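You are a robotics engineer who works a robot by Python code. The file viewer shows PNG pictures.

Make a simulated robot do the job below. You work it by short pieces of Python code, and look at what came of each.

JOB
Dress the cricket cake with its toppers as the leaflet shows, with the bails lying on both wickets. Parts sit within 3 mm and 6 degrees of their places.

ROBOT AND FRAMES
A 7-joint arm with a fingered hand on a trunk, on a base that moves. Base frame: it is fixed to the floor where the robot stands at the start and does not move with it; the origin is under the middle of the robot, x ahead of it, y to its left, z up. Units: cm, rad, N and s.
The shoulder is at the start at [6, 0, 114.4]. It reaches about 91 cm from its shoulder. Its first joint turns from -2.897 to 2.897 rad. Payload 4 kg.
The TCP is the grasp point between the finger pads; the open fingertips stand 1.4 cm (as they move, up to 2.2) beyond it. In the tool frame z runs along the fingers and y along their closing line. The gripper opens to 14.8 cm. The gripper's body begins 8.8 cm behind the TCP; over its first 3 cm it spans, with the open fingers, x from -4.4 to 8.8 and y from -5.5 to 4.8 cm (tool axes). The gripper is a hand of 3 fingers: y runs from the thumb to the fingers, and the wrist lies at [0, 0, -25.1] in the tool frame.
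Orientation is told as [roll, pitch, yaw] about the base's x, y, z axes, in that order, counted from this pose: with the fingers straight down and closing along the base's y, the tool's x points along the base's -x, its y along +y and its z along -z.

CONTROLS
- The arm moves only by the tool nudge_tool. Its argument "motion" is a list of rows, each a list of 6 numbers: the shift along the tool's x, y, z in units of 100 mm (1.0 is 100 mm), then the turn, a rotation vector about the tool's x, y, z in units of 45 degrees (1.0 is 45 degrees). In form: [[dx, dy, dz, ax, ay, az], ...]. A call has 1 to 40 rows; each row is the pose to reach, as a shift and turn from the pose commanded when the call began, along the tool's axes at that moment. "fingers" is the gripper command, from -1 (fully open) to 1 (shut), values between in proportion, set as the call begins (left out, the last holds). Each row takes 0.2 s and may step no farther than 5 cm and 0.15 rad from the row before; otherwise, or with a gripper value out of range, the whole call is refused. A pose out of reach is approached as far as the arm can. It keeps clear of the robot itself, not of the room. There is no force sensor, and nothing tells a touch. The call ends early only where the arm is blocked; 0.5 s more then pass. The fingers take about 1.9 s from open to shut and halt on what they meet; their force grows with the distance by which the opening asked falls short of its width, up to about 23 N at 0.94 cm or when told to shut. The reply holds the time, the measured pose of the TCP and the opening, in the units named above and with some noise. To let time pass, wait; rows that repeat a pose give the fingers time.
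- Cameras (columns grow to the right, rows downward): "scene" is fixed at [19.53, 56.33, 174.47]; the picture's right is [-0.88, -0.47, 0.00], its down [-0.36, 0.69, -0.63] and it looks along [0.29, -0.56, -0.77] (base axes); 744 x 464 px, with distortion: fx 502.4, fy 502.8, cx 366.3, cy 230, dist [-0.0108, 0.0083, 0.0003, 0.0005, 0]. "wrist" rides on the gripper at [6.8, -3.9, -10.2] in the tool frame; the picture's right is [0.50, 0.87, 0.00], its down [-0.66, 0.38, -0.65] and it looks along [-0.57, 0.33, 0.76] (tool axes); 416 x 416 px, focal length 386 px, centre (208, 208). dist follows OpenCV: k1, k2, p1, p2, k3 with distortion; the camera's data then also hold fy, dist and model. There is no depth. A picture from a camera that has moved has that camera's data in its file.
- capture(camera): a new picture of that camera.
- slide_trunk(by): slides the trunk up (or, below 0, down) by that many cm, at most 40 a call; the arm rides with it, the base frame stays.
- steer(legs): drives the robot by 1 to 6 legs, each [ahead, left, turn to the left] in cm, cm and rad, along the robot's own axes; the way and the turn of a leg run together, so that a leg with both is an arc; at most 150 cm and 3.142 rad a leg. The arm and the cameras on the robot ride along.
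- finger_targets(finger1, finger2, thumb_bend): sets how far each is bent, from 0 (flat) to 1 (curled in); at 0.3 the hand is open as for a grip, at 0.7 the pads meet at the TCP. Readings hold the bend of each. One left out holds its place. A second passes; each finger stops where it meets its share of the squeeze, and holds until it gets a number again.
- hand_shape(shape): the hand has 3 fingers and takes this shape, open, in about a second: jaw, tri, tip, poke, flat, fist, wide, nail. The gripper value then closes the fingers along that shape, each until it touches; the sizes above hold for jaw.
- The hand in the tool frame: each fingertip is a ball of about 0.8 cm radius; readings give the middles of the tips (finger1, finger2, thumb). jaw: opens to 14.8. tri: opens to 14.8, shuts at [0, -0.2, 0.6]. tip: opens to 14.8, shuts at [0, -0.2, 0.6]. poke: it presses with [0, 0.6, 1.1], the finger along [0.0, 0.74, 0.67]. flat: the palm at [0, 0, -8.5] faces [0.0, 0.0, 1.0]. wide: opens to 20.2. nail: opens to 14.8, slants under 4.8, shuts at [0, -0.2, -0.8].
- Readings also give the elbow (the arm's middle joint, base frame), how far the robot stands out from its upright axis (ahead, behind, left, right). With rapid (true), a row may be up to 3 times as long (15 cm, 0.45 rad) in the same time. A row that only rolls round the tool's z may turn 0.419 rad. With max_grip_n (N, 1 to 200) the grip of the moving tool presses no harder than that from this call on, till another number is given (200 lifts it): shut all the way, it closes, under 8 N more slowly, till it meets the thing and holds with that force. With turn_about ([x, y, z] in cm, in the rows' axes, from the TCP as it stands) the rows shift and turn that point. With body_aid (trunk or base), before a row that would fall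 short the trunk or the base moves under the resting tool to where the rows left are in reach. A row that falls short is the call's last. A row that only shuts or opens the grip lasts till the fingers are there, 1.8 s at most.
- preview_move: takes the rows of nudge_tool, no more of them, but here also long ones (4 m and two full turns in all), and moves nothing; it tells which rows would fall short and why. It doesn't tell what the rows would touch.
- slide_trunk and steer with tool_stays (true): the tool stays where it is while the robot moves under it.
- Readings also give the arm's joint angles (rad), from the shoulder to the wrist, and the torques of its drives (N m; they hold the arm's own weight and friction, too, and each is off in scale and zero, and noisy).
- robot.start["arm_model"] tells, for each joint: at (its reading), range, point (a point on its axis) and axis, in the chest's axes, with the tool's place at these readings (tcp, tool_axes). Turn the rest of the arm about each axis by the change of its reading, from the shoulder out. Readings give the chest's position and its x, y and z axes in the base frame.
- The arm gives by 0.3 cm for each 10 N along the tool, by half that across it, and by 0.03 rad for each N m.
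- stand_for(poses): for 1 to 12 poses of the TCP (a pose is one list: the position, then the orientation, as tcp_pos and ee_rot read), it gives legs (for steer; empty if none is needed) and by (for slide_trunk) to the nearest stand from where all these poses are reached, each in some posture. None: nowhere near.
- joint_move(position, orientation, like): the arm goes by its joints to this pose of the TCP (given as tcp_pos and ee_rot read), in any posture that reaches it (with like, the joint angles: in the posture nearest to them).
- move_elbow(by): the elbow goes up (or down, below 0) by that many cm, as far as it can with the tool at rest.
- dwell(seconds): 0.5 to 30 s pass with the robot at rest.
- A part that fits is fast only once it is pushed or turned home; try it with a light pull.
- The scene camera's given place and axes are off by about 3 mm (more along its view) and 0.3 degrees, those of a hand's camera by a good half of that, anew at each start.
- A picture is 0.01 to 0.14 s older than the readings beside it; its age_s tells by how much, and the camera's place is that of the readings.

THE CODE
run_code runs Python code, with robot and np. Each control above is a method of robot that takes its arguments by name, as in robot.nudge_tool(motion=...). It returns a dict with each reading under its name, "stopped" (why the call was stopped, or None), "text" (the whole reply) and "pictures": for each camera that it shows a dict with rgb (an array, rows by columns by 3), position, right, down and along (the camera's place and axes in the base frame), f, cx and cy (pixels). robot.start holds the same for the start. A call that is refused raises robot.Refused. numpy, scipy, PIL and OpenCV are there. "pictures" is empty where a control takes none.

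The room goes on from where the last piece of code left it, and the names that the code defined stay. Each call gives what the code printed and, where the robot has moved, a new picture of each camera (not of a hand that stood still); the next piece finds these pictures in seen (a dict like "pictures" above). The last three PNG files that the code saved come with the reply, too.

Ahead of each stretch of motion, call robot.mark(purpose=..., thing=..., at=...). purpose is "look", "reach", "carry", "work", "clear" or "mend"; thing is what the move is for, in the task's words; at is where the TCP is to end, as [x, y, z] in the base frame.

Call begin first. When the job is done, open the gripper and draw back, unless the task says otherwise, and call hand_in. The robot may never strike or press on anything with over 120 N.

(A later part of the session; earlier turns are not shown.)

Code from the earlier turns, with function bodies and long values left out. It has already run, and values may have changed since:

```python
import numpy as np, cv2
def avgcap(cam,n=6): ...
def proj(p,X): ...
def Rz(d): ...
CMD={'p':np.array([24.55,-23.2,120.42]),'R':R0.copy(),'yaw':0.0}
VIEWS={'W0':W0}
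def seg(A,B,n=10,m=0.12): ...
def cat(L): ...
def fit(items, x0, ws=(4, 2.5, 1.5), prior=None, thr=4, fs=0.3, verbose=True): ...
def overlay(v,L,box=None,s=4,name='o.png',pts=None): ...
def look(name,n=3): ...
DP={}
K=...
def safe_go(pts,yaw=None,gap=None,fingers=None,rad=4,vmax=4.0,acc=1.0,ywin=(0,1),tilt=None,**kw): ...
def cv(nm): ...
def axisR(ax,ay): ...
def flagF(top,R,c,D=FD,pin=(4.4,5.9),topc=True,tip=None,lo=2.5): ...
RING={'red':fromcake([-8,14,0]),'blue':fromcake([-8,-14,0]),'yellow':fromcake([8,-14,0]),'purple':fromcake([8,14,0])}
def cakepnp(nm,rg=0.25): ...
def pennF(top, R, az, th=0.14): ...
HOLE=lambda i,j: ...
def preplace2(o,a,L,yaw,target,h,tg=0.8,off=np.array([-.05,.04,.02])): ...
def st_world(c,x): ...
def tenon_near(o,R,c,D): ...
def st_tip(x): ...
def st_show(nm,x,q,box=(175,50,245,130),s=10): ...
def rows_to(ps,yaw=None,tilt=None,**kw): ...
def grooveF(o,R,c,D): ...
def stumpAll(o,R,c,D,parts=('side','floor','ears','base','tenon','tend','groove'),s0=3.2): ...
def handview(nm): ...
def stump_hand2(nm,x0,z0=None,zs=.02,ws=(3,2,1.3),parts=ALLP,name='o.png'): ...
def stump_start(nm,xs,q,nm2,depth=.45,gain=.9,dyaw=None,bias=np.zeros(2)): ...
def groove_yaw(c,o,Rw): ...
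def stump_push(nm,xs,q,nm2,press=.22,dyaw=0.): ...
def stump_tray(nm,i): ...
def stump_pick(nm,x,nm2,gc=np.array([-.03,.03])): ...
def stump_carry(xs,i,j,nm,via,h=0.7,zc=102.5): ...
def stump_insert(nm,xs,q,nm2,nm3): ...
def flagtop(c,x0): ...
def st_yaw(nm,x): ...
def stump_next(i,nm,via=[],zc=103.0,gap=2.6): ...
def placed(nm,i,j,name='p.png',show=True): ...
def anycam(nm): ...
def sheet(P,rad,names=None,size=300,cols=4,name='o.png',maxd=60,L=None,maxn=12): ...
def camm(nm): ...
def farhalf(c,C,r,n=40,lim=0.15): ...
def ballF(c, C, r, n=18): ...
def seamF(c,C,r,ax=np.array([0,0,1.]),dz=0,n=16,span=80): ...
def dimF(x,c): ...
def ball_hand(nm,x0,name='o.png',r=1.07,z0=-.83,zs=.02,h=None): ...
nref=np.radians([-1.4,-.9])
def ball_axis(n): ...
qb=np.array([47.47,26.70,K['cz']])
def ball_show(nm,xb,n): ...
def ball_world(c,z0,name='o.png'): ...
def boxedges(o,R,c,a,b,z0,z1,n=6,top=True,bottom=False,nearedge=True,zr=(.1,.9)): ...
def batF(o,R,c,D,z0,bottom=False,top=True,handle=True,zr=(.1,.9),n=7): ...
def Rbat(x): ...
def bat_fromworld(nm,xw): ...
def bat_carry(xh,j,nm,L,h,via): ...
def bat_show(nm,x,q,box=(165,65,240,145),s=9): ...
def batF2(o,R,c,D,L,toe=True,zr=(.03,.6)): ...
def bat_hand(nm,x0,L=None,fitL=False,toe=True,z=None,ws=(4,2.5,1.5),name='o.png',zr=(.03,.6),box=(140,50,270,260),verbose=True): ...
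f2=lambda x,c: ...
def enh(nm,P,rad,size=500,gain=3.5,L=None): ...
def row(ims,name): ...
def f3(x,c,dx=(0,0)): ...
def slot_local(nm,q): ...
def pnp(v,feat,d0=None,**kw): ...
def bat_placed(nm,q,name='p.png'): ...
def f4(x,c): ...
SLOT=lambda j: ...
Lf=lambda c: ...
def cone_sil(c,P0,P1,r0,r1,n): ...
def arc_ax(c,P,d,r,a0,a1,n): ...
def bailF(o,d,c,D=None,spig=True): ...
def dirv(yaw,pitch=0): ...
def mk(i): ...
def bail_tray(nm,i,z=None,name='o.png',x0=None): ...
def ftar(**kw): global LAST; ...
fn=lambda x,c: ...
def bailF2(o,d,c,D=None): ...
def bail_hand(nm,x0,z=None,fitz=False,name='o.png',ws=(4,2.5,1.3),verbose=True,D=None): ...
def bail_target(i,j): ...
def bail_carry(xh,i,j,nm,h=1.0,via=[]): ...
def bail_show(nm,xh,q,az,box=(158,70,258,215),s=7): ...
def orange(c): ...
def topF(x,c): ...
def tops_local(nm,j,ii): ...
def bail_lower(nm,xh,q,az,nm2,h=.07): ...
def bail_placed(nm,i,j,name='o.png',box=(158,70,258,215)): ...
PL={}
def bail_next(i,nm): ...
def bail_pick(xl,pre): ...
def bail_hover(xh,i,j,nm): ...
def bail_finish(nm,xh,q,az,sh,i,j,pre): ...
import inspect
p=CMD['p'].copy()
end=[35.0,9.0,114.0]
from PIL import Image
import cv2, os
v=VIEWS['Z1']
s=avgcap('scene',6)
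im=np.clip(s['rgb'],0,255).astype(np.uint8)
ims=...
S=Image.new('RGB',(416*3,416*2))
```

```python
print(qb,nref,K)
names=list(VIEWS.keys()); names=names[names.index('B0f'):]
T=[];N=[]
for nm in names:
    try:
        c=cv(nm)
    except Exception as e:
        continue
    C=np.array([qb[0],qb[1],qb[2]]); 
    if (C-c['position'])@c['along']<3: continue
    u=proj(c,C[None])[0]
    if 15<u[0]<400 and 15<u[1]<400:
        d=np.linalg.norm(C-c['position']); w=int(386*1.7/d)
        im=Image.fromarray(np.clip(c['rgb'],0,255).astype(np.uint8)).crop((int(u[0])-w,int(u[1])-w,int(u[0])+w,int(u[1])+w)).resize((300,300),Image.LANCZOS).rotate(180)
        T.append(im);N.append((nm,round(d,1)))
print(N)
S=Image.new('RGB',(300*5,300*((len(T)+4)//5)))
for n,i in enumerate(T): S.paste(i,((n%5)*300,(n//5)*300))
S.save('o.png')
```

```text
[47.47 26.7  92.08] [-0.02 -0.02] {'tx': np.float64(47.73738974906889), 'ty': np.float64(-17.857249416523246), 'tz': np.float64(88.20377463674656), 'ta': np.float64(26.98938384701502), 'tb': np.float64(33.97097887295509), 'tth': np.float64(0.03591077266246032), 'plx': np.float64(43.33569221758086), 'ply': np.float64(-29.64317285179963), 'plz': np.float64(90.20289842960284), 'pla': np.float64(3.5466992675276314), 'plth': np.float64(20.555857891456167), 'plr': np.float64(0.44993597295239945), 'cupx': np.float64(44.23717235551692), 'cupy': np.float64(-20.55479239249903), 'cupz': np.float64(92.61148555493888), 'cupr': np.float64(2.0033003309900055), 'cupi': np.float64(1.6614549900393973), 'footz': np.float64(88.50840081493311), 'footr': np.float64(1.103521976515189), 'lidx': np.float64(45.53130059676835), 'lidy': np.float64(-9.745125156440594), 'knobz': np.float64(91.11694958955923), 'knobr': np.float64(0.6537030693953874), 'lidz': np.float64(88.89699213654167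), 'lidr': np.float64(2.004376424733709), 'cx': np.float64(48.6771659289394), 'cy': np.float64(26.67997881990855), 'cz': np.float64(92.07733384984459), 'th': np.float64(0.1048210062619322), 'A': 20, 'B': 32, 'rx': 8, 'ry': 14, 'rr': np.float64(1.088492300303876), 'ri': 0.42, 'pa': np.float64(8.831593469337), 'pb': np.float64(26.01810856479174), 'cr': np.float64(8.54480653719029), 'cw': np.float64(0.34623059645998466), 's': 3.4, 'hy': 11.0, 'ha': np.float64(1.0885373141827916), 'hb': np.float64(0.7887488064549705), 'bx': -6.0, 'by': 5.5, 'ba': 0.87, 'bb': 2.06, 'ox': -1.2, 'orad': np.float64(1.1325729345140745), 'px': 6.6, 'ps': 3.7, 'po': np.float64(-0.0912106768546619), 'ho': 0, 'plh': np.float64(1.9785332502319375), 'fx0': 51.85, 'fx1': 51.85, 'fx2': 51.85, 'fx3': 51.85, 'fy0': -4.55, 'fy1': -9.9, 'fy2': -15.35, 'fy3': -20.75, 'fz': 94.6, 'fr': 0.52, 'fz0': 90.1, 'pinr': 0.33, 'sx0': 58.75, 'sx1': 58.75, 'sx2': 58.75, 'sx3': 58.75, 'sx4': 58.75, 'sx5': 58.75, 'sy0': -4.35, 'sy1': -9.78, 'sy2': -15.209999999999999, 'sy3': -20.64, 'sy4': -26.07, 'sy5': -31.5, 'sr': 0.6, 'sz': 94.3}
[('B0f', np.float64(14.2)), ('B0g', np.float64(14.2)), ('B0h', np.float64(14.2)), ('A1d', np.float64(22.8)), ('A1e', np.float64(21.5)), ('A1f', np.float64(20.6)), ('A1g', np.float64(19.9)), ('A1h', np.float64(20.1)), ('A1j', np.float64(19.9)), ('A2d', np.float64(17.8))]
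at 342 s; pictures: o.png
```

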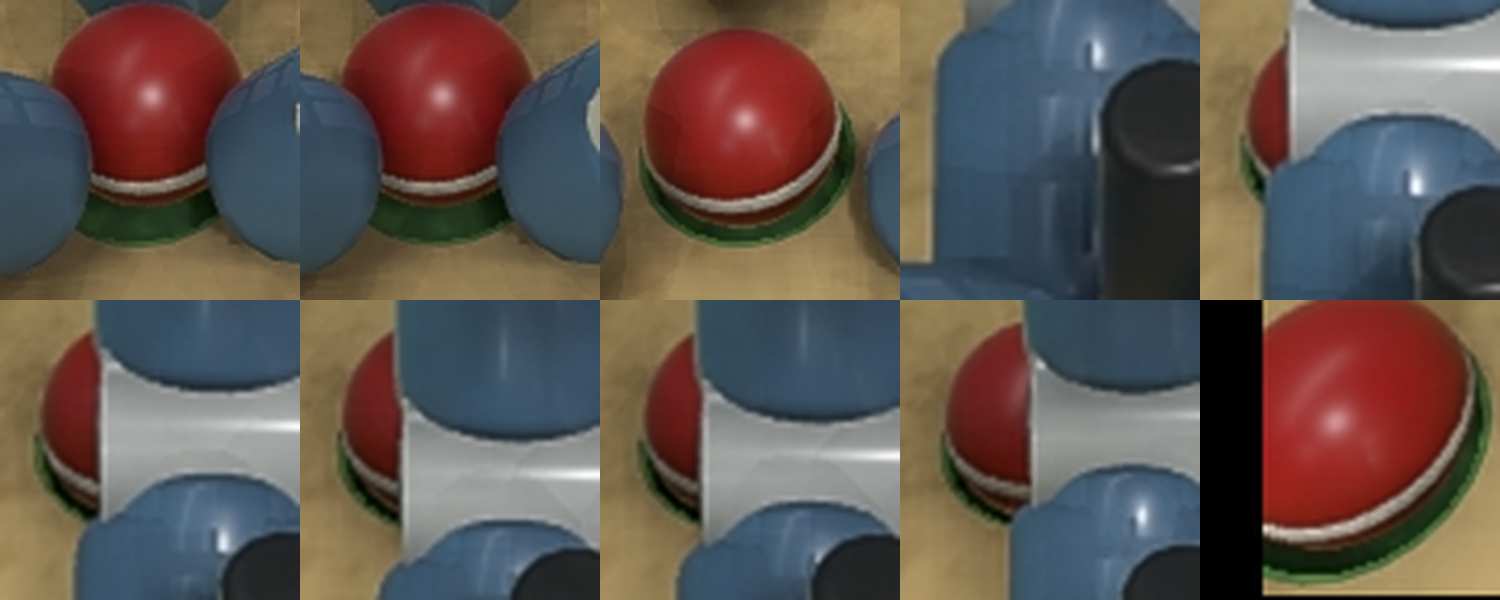

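```python
try:
    cakepnp('Z1')
except Exception as e: print('pnp',e)
for nm in ['B0h','A2d','Z1']:
    try:
        c=camm(nm); print(nm); ball_world(c,92.15,name=None)
    except Exception as e: print(nm,'err',repr(e))
c=camm('Z1'); L=[]
for (i,j),x in PL.items():
    q,az=bail_target(i,j); print((i,j),'bail - place',np.round(x[:3]-q,2),'yaw',round(x[3]-K['th'],1),'pitch',round(x[4],1))
    L.append(bailF2(x[:3],dirv(x[3],x[4]),c))
overlay(c,[cat(L)],(110,150,360,340),5,'o.png')
```

```text
pnp [-0.025, -0.059, -0.023, 0.049, -0.103, 0.017] n 409 med 0.12 inl 0.92
  tool [ 34.78   8.98 114.06] minus cmd [-0.22 -0.02  0.06]
B0h
  ball [47.4  26.57 92.15] seam normal tilt [21.5 -6.8] 22
  rel well [-0.07 -0.13  0.07]
A2d
A2d err IndexError('index 418 is out of bounds for axis 1 with size 416')
Z1
  ball [47.72 26.73 92.15] seam normal tilt [ 11.  -18.5] 19
  rel well [0.25 0.03 0.07]
(1, 1) bail - place [ 0.06 -0.09  0.01] yaw -0.3 pitch 0.3
(-1, 1) bail - place [ 0.01 -0.1   0.04] yaw 1.1 pitch 0.2
(1, -1) bail - place [-0.09  0.09  0.03] yaw -0.7 pitch 0.4
(-1, -1) bail - place [-0.05 -0.08 -0.02] yaw -0.1 pitch 0.8
at 342 s; pictures: o.png
```

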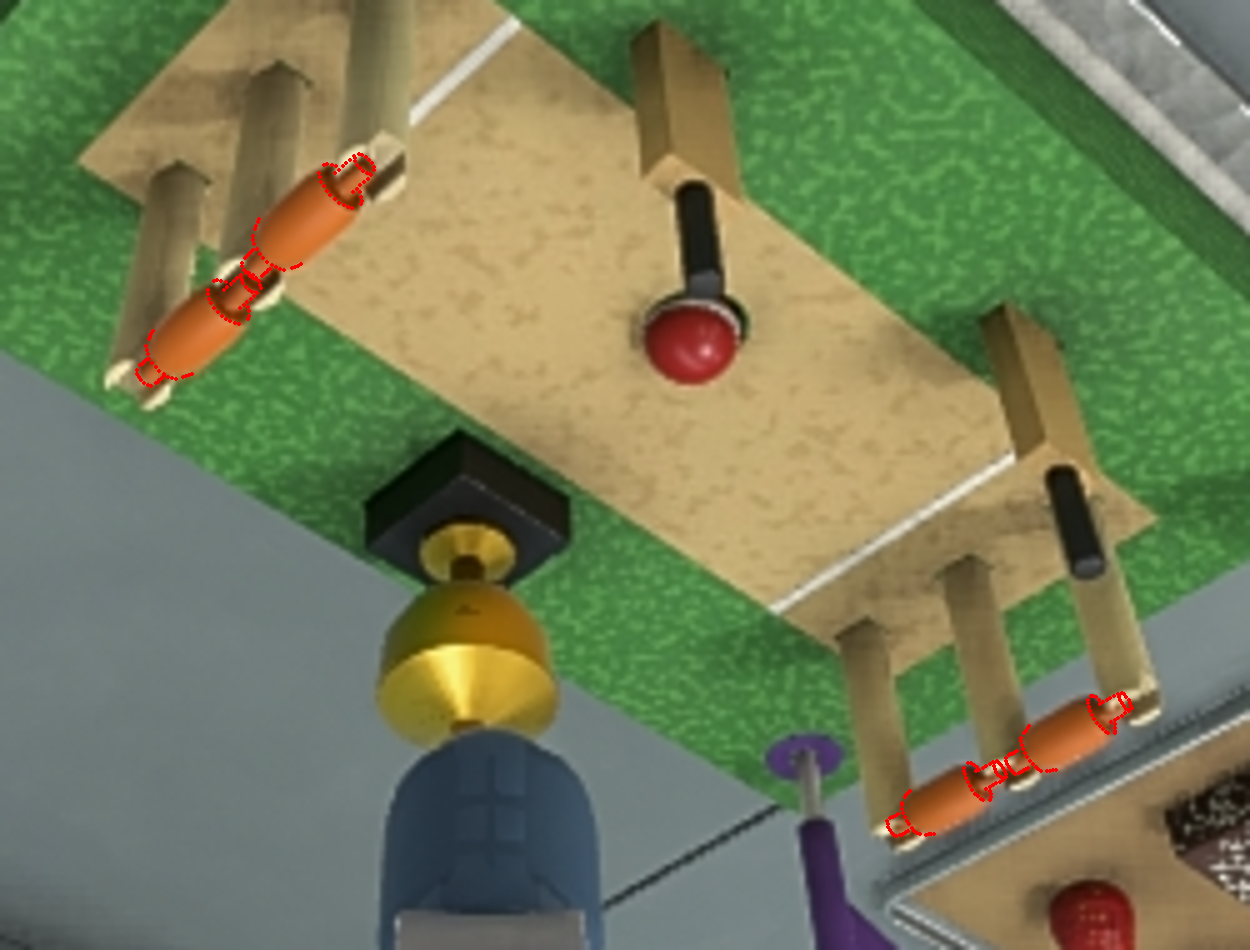

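```python
from scipy.optimize import least_squares
import scipy.ndimage as ndi
ims=[]
for nm in ['B0h','A2d','Z1']:
    c=camm(nm); u=proj(c,qb[None])[0]; d=np.linalg.norm(qb-c['position']); w=int(386*1.7/d)
    box=(int(u[0])-w,int(u[1])-w,int(u[0])+w,int(u[1])+w); print(nm,box,c['position'])
    ims.append(Image.fromarray(np.clip(c['rgb'],0,255).astype(np.uint8)).crop(box).resize((500,500),Image.BICUBIC))
row(ims,'o.png')
```

```text
B0h (160, 108, 252, 200) [ 42.29  33.26 103.61]
A2d (359, -1, 431, 71) [ 39.66  29.6  107.76]
Z1 (234, 200, 264, 230) [ 28.97   3.72 124.24]
at 342 s; pictures: o.png
```

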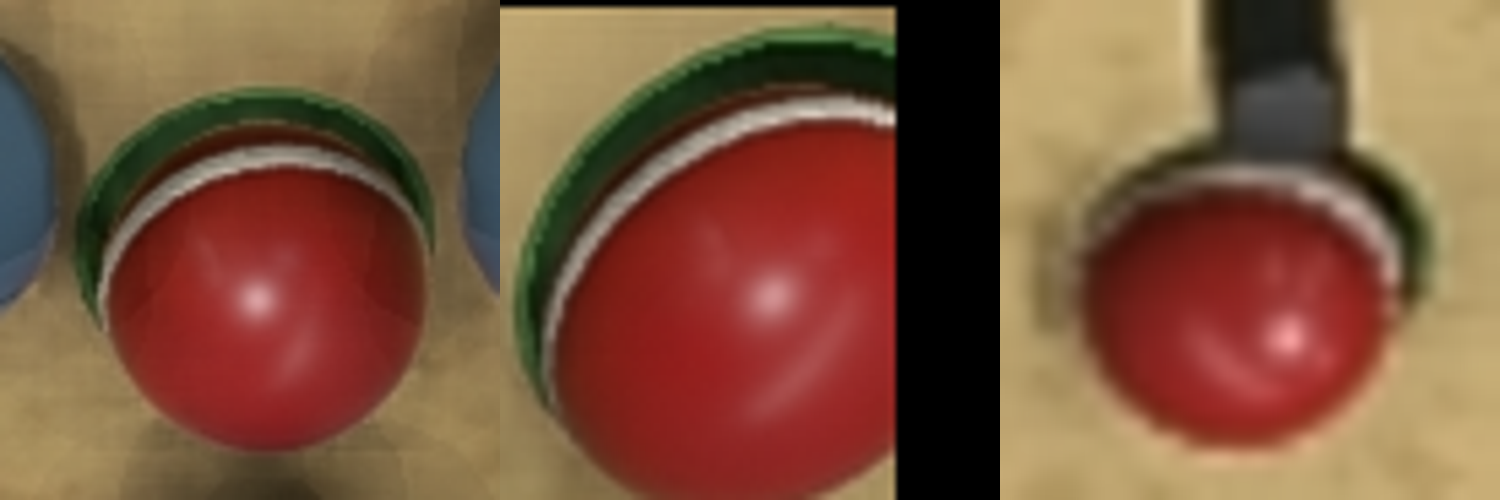

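```python
CS=[camm(nm) for nm in ['B0h','A2d','Z1']]
xb_=fit([(c,lambda x,c: ballF(c,x[:3],x[3],24)) for c in CS],[47.55,26.6,92.35,1.02],ws=(5,3,2,1.3),thr=2.5)
print('rel well',np.round(xb_[:3]-qb,3))
def seam_pts(c,C,r):
    g=c['rgb'].astype(float); W=g[...,2]; U=[]
    for a in np.linspace(-85,85,41):
        S=np.array([seamF(c,C,np.sqrt((r+.02)**2-dz*dz),dz=dz,n=2,span=a)[0][1] for dz in np.linspace(-.3,.4,46)])
        u=proj(c,S)
        if u.min()<2 or u.max()>413: continue
        w=ndi.map_coordinates(W,[u[:,1]-.5,u[:,0]-.5],order=3); k=np.argmax(w)
        if k<3 or k>42 or w[k]<w.min()+45: continue
        lo=k;hi=k; th=(w[k]+max(w[:k].min(),w[k:].min()))/2
        while lo>0 and w[lo-1]>th: lo-=1
        while hi<45 and w[hi+1]>th: hi+=1
        ww=w[lo:hi+1]-th; U.append((u[lo:hi+1]*ww[:,None]).sum(0)/ww.sum())
    return np.array(U)
US=[seam_pts(c,xb_[:3],xb_[3]) for c in CS]; print([len(u) for u in US])
def seam_res(y,idx):
    ax=np.array([y[0],y[1],1.]); ax/=np.linalg.norm(ax); o=[]
    for k in idx:
        c=CS[k]; P=proj(c,seamF(c,xb_[:3],y[2],ax=ax,n=500,span=110)[0]); T=np.gradient(P,axis=0); T/=np.linalg.norm(T,axis=1)[:,None]
        j=np.argmin(np.linalg.norm(US[k][:,None]-P[None],axis=2),1); d=US[k]-P[j]; o.append(d[:,0]*T[j,1]-d[:,1]*T[j,0])
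    return np.concatenate(o)
for idx in ([0],[1],[2],[0,1,2]):
    s=least_squares(lambda y: np.r_[seam_res(y,idx),(y[2]-xb_[3]-.02)*30],[0.001,0.001,xb_[3]+.02],loss='cauchy',f_scale=.3,diff_step=1e-3)
    print(idx,'tilt',np.round(np.degrees(s.x[:2]),1),round(np.degrees(np.hypot(*s.x[:2])),1),'r',round(s.x[2],3),'med',round(np.median(abs(s.fun)),2))
ax=np.r_[s.x[:2],1]; ax/=np.linalg.norm(ax); ims=[]
for c in CS:
    u=proj(c,qb[None])[0]; d=np.linalg.norm(qb-c['position']); w=int(386*1.7/d)
    ims.append(overlay(c,[ballF(c,xb_[:3],xb_[3],24),seamF(c,xb_[:3],s.x[2],ax=ax,n=24)],(u[0]-w,u[1]-w,u[0]+w,u[1]+w),250/w,None))
row(ims,'o.png')
```

```text
fit [47.625, 26.598, 92.296, 1.077] n 61 med|r| 0.13 inl 0.87
rel well [ 0.15 -0.1   0.22]
[38, 27, 28]
[0] tilt [ 4.6 -1.8] 5.0 r 1.102 med 0.07
[1] tilt [ 4.3 -7.2] 8.4 r 1.101 med 0.13
[2] tilt [5.9 0.1] 5.9 r 1.097 med 0.04
[0, 1, 2] tilt [ 5.1 -2.1] 5.5 r 1.104 med 0.18
at 342 s; pictures: o.png
```

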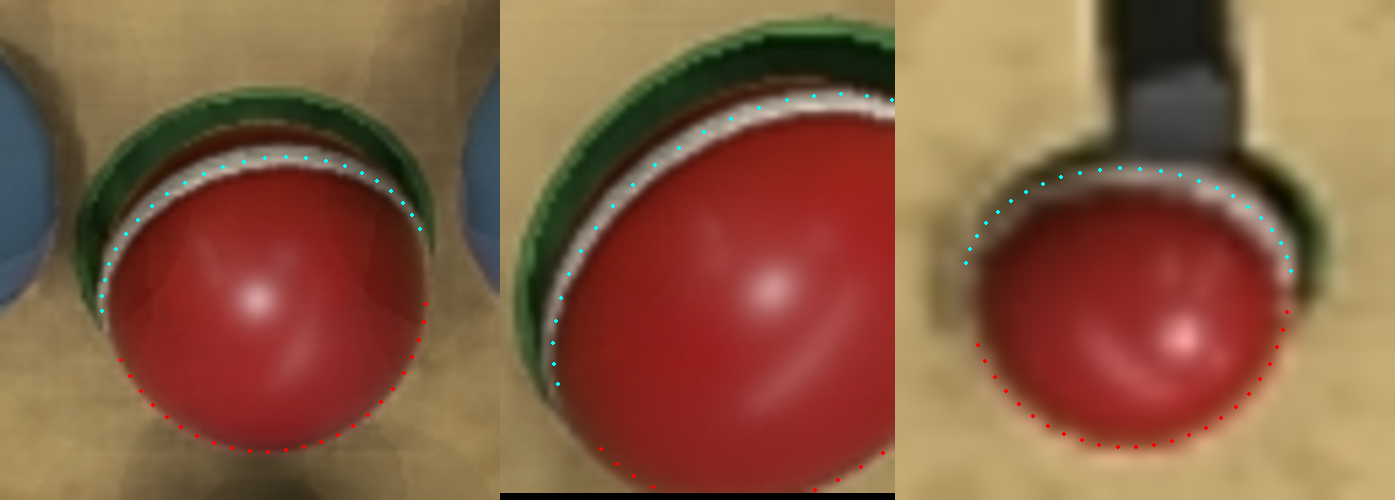

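```python
c=camm('Z1'); L=[]
for col,r in RING.items():
    top=np.array([r[0],r[1],K['cz']+6.35]); az=90 if r[1]>26 else -90
    fn=lambda x,c: cat([flagF([x[0],x[1],x[2]],axisR(x[3],x[4]),c,pin=(5.1,5.9),lo=2.4),pennF(np.array(x[:3]),axisR(x[3],x[4]),x[5])])
    x=fit([(c,fn)],np.r_[top,0.01,0.01,az],ws=(3,2,1.3),thr=2.5,prior=lambda x:[(x[2]-top[2])*6,(x[0]-top[0])*3,(x[1]-top[1])*3,x[3]*.3,x[4]*.3],verbose=False)
    print(col,'top-place',np.round(x[:3]-top,2),'lean',np.round(x[3:5],1),'heading err',round(x[5]-az,1),'n',int(fit.D[0][4].sum()))
    L.append(fn(np.r_[top,0,0,az],c))
overlay(c,[cat(L)],(40,60,416,360),3.5,'o.png')
a=robot.start['pictures']['scene']['rgb']; b=np.clip(avgcap('scene',4)['rgb'],0,255).astype(np.uint8)
Image.fromarray(np.vstack([a,b])).save('p.png')
```

```text
red top-place [0.02 0.02 0.35] lean [-1.3  0.8] heading err 9.0 n 68
blue top-place [0.03 0.02 0.02] lean [-1.5  0.7] heading err -0.8 n 65
yellow top-place [ 0.03 -0.18  0.01] lean [ 1.7 -1. ] heading err 0.2 n 68
purple top-place [0.09 0.33 0.02] lean [-0.3 -1.4] heading err 5.6 n 68
at 342 s; pictures: o.png, p.png
```

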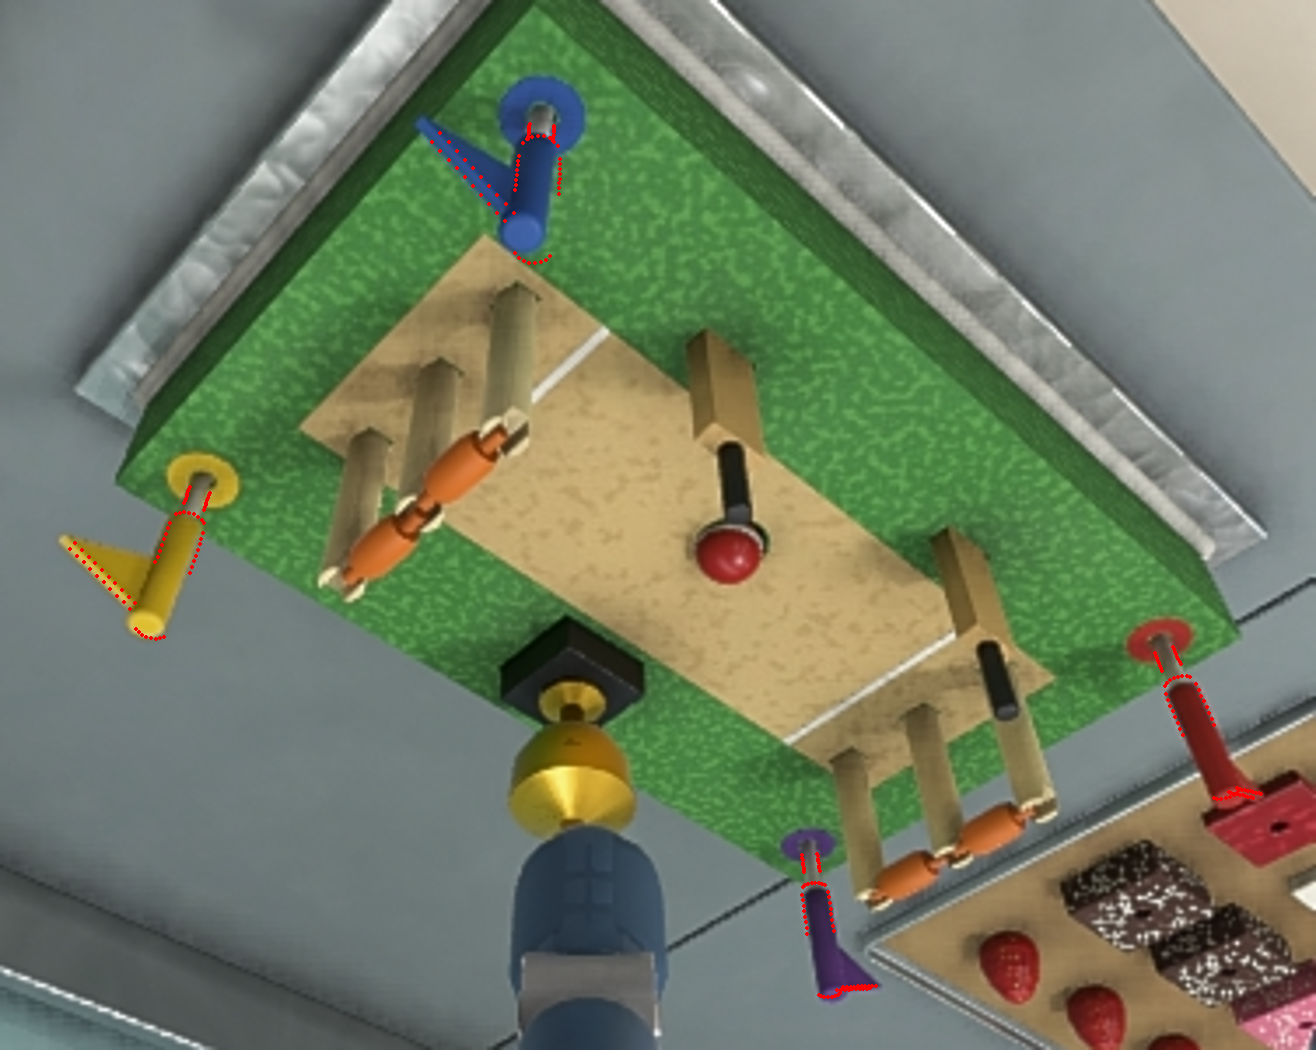

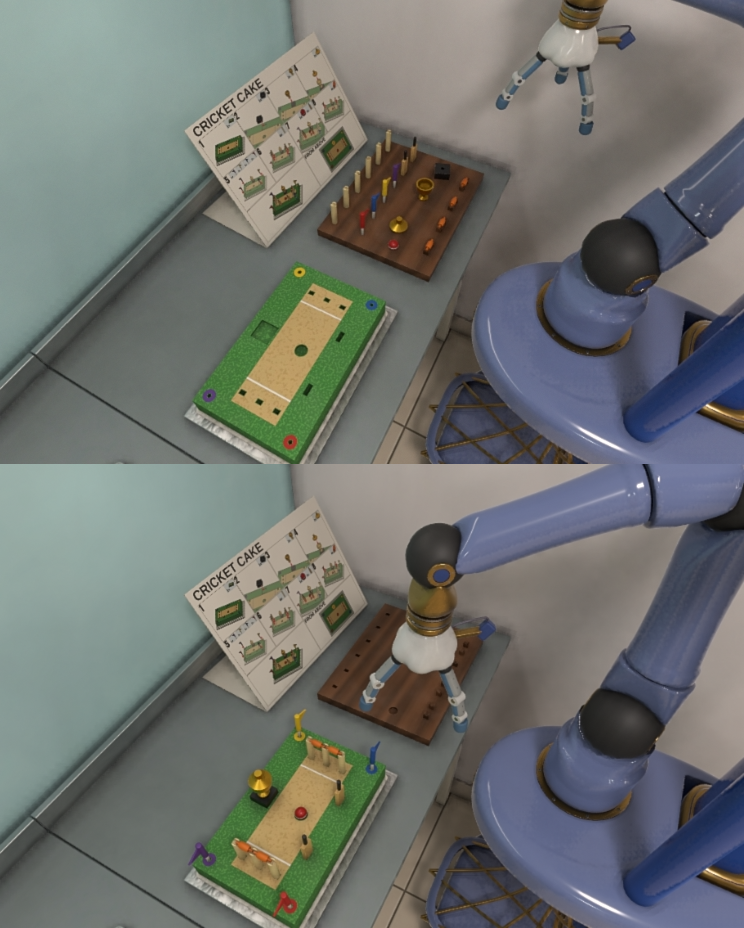

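```python
print(RING); print(list(DP.keys()))
names=list(VIEWS.keys()); names=names[names.index('T0a'):]
VIS={}
for col,r in RING.items():
    top=np.array([r[0],r[1],K['cz']+6.35]); az=90 if r[1]>26 else -90
    P=np.array([top,top+Rz(az)@np.array([2.8,0,-1.25]),top-[0,0,5]]); VIS[col]=[]
    for nm in names:
        if nm not in DP: continue
        c=camm(nm)
        if ((P-c['position'])@c['along']).min()<3: continue
        u=proj(c,P)
        if u.min()>5 and u.max()<411 and (col=='blue' or not c['mask'][u[:,1].astype(int),u[:,0].astype(int)].any()): VIS[col].append(nm)
print(VIS)
```

```text
{'red': array([40.65, 40.67, 92.08]), 'blue': array([40.7 , 12.67, 92.08]), 'yellow': array([56.7 , 12.69, 92.08]), 'purple': array([56.65, 40.69, 92.08])}
['W0', 'W4', 'W5', 'S0', 'W1', 'W2', 'W6', 'W7', 'W8', 'W9', 'W10', 'W12', 'W13', 'W14', 'W15', 'W16', 'W17', 'W18', 'W19', 'W20', 'W21', 'W22', 'W25', 'W26', 'W28', 'W23', 'F0d', 'F0e', 'F0f', 'F0g', 'F0h', 'F0i', 'F0j', 'F1d', 'F1e', 'F1f', 'F1g', 'F1j', 'F2d', 'F2e', 'F2f', 'F2j', 'F3d', 'F3e', 'F3f', 'F3g', 'F3h', 'F3j', 'F1a', 'F1c', 'F2a', 'F2c', 'T0d', 'T0e', 'T0f', 'T0g', 'T0h', 'T0i', 'T1d', 'T1e', 'T1f', 'T2d', 'T2e', 'T2f', 'T3d', 'T3e', 'T3f', 'T3g', 'T4a_rel', 'T4d', 'T4e', 'T4f', 'T4g', 'T5a_rel', 'T5d', 'T5e', 'T5f', 'T3a_rel', 'B0_rel', 'B0e', 'B0f', 'B0g', 'B0h', 'A1d', 'A1e', 'A1f', 'A1g', 'A1h', 'A1j', 'A2d', 'A2e', 'A2f', 'A2g', 'T1a_rel', 'T2a_rel', 'L0g', 'L0h', 'L0i', 'L1g', 'L1h', 'L1i', 'L2g', 'L2h', 'L2i', 'L3g', 'L3h', 'L3i', 'Z1']
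{'red': ['Z1'], 'blue': ['T5d', 'T5e', 'T5f', 'B0_rel', 'A2d', 'A2e', 'A2f', 'A2g', 'Z1'], 'yellow': ['T3e', 'T4e', 'T4f', 'T4g', 'T5a_rel', 'A2d', 'A2e', 'L2g', 'L2h', 'L2i', 'L3g', 'L3h', 'L3i', 'Z1'], 'purple': ['T0d', 'L0g', 'L0h', 'L0i', 'L1g', 'L1h', 'L1i', 'Z1']}
at 342 s; pictures: none, as the robot has not moved
```

```python
sv=avgcap('scene',8); sv['rgb']=np.clip(sv['rgb'],0,255).astype(np.uint8)
c0=cv('S0'); SC=dict(c0); SC['rgb']=sv['rgb']; SC['mask']=None
PS=dict(t0=-.37,t1=-1.25,b0=-2.25,b1=-1.42,th=.14)
def flagAll(x,c,PS=PS):
    R=axisR(x[3],x[4]); top=np.array(x[:3]); F=R@Rz(x[5]); cl=F.T@(c['position']-top); L=[flagF(top,R,c,pin=(5.1,5.7),lo=2.7)]
    for z0,z1,up in ((PS['t0'],PS['t1'],1),(PS['b0'],PS['b1'],-1)):
        A=np.array([.7,0,z0]);B=np.array([2.8,0,z1]); d=(B-A)/np.linalg.norm(B-A); n=np.array([-d[2],0,d[0]])*up
        facing=(cl-(A+B)/2)@n>0; s=np.sign(cl[1])*(-1 if facing else 1)
        A2=A+(B-A)*.12+[0,s*PS['th'],0];B2=B+[0,s*PS['th'],0]
        L.append(seg(top+F@A2,top+F@B2,10,0))
    return cat(L)
USE={'red':['F0j'],'blue':['T5d','T5f','A2d','A2f','A2g','Z1'],'yellow':['T4f','A2d','L2h','L3i','Z1'],'purple':['T0d','L0h','L1g','L1i','Z1']}
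RES={}; tiles_=[]
for col,r in RING.items():
    top=np.array([r[0],r[1],K['cz']+6.35]); az=90 if r[1]>26 else -90
    C=[camm(n) for n in USE[col]]+[SC]
    best=None
    for dx,dy in ((0,0),(.25,0),(-.25,0),(0,.25),(0,-.3)):
        x=fit([(c,flagAll) for c in C],np.r_[top+[dx,dy,0],-np.degrees(dy/6.35)+.01,np.degrees(dx/6.35)+.01,az],ws=(5,3,2,1.3),thr=2.5,verbose=False)
        e=np.concatenate([np.where(ok,((proj(c,f(x,c)[0])-t)*n).sum(1),1.5) for c,f,t,n,ok in fit.D]); s=np.log1p((e/.3)**2).mean()
        if best is None or s<best[0]: best=(s,x)
    s,x=best; RES[col]=x; R=axisR(x[3],x[4]); base=x[:3]-R[:,2]*6.35
    print(col,'cost',round(s,2),'top-place',np.round(x[:3]-top,2),'at icing',np.round(base-r,2),'lean',np.round(x[3:5],1),round(np.hypot(*x[3:5]),1),'heading err',round(x[5]-az,1))
    for c in [C[0],C[-2] if len(C)>2 else camm('Z1'),C[-1]]:
        X=flagAll(x,c); u=proj(c,X[0]); m=(u.min(0)+u.max(0))/2; w=max(np.ptp(u,axis=0))/2*1.3
        tiles_.append(overlay(c,[X],(m[0]-w,m[1]-w,m[0]+w,m[1]+w),180/w,None))
S=Image.new('RGB',(365*4,365*3))
for n,i in enumerate(tiles_): S.paste(i,((n//3)*365,(n%3)*365))
S.save('o.png')
```

```text
red cost 0.7 top-place [0.08 0.34 0.05] at icing [0.03 0.07 0.06] lean [-2.5  0.4] 2.5 heading err -0.5
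blue cost 1.54 top-place [-0.05 -0.32  0.14] at icing [-0.02 -0.08  0.15] lean [ 2.1 -0.3] 2.1 heading err -0.2
yellow cost 0.72 top-place [-0.03 -0.24  0.1 ] at icing [-0.   -0.06  0.11] lean [ 1.6 -0.3] 1.6 heading err 1.5
purple cost 0.57 top-place [0.05 0.24 0.12] at icing [0.05 0.06 0.12] lean [-1.7 -0. ] 1.7 heading err 1.8
at 342 s; pictures: o.png
```

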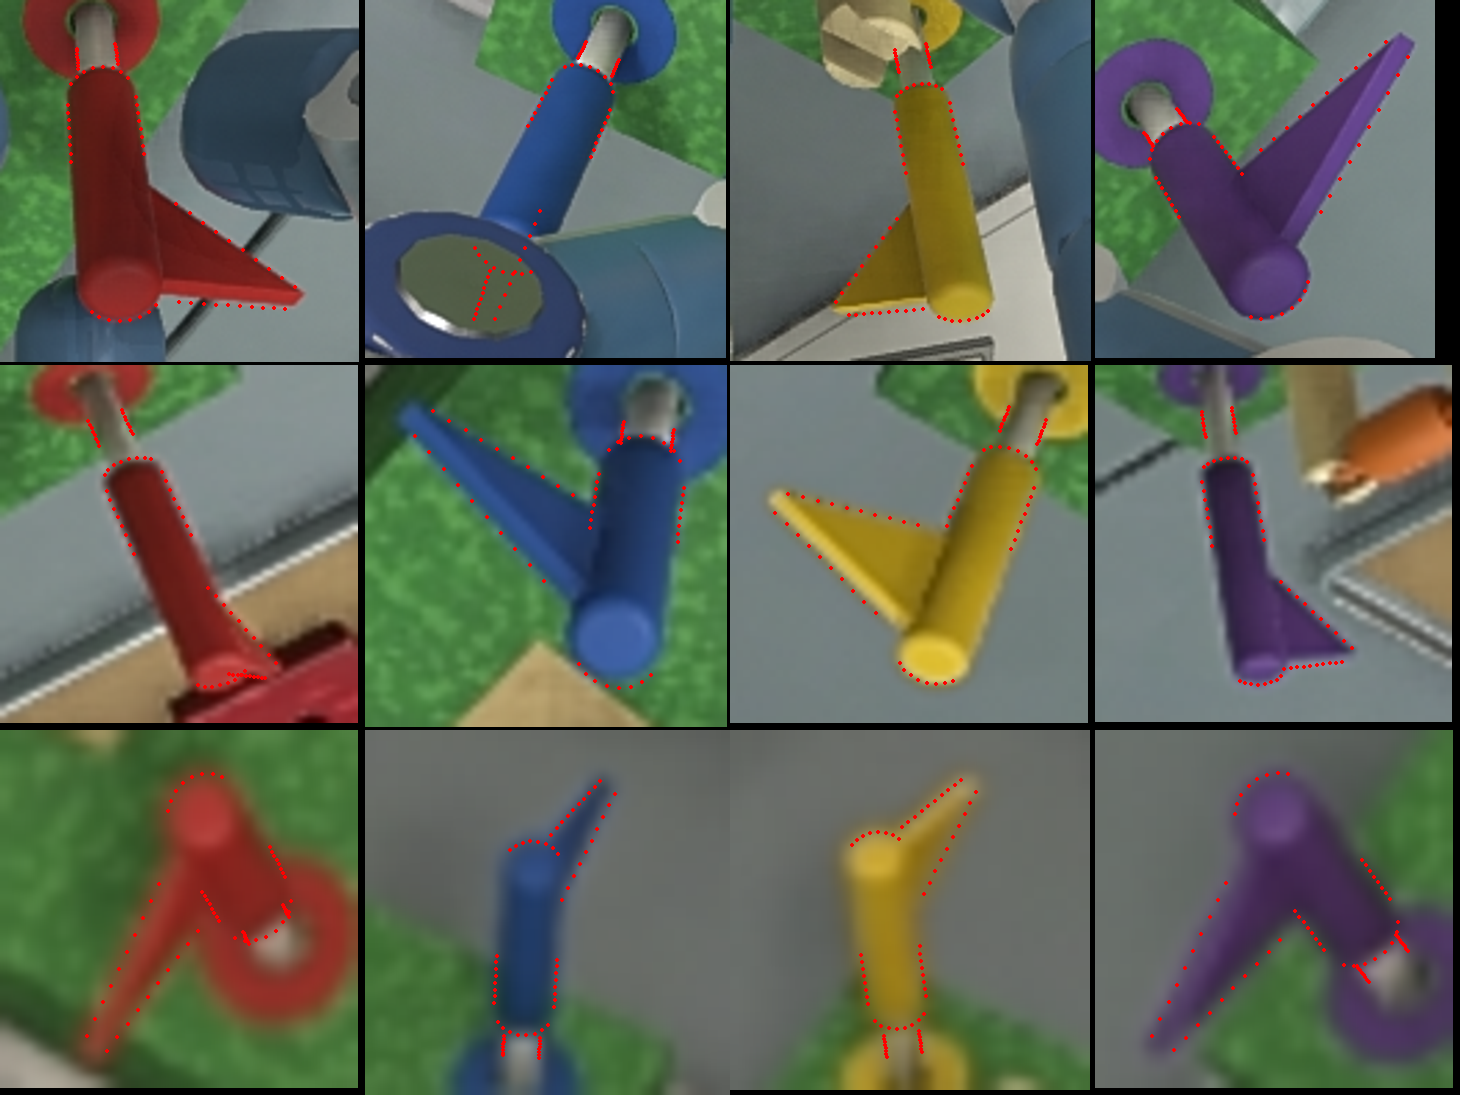

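Request:
hand_in()

```text
Handed in.
```

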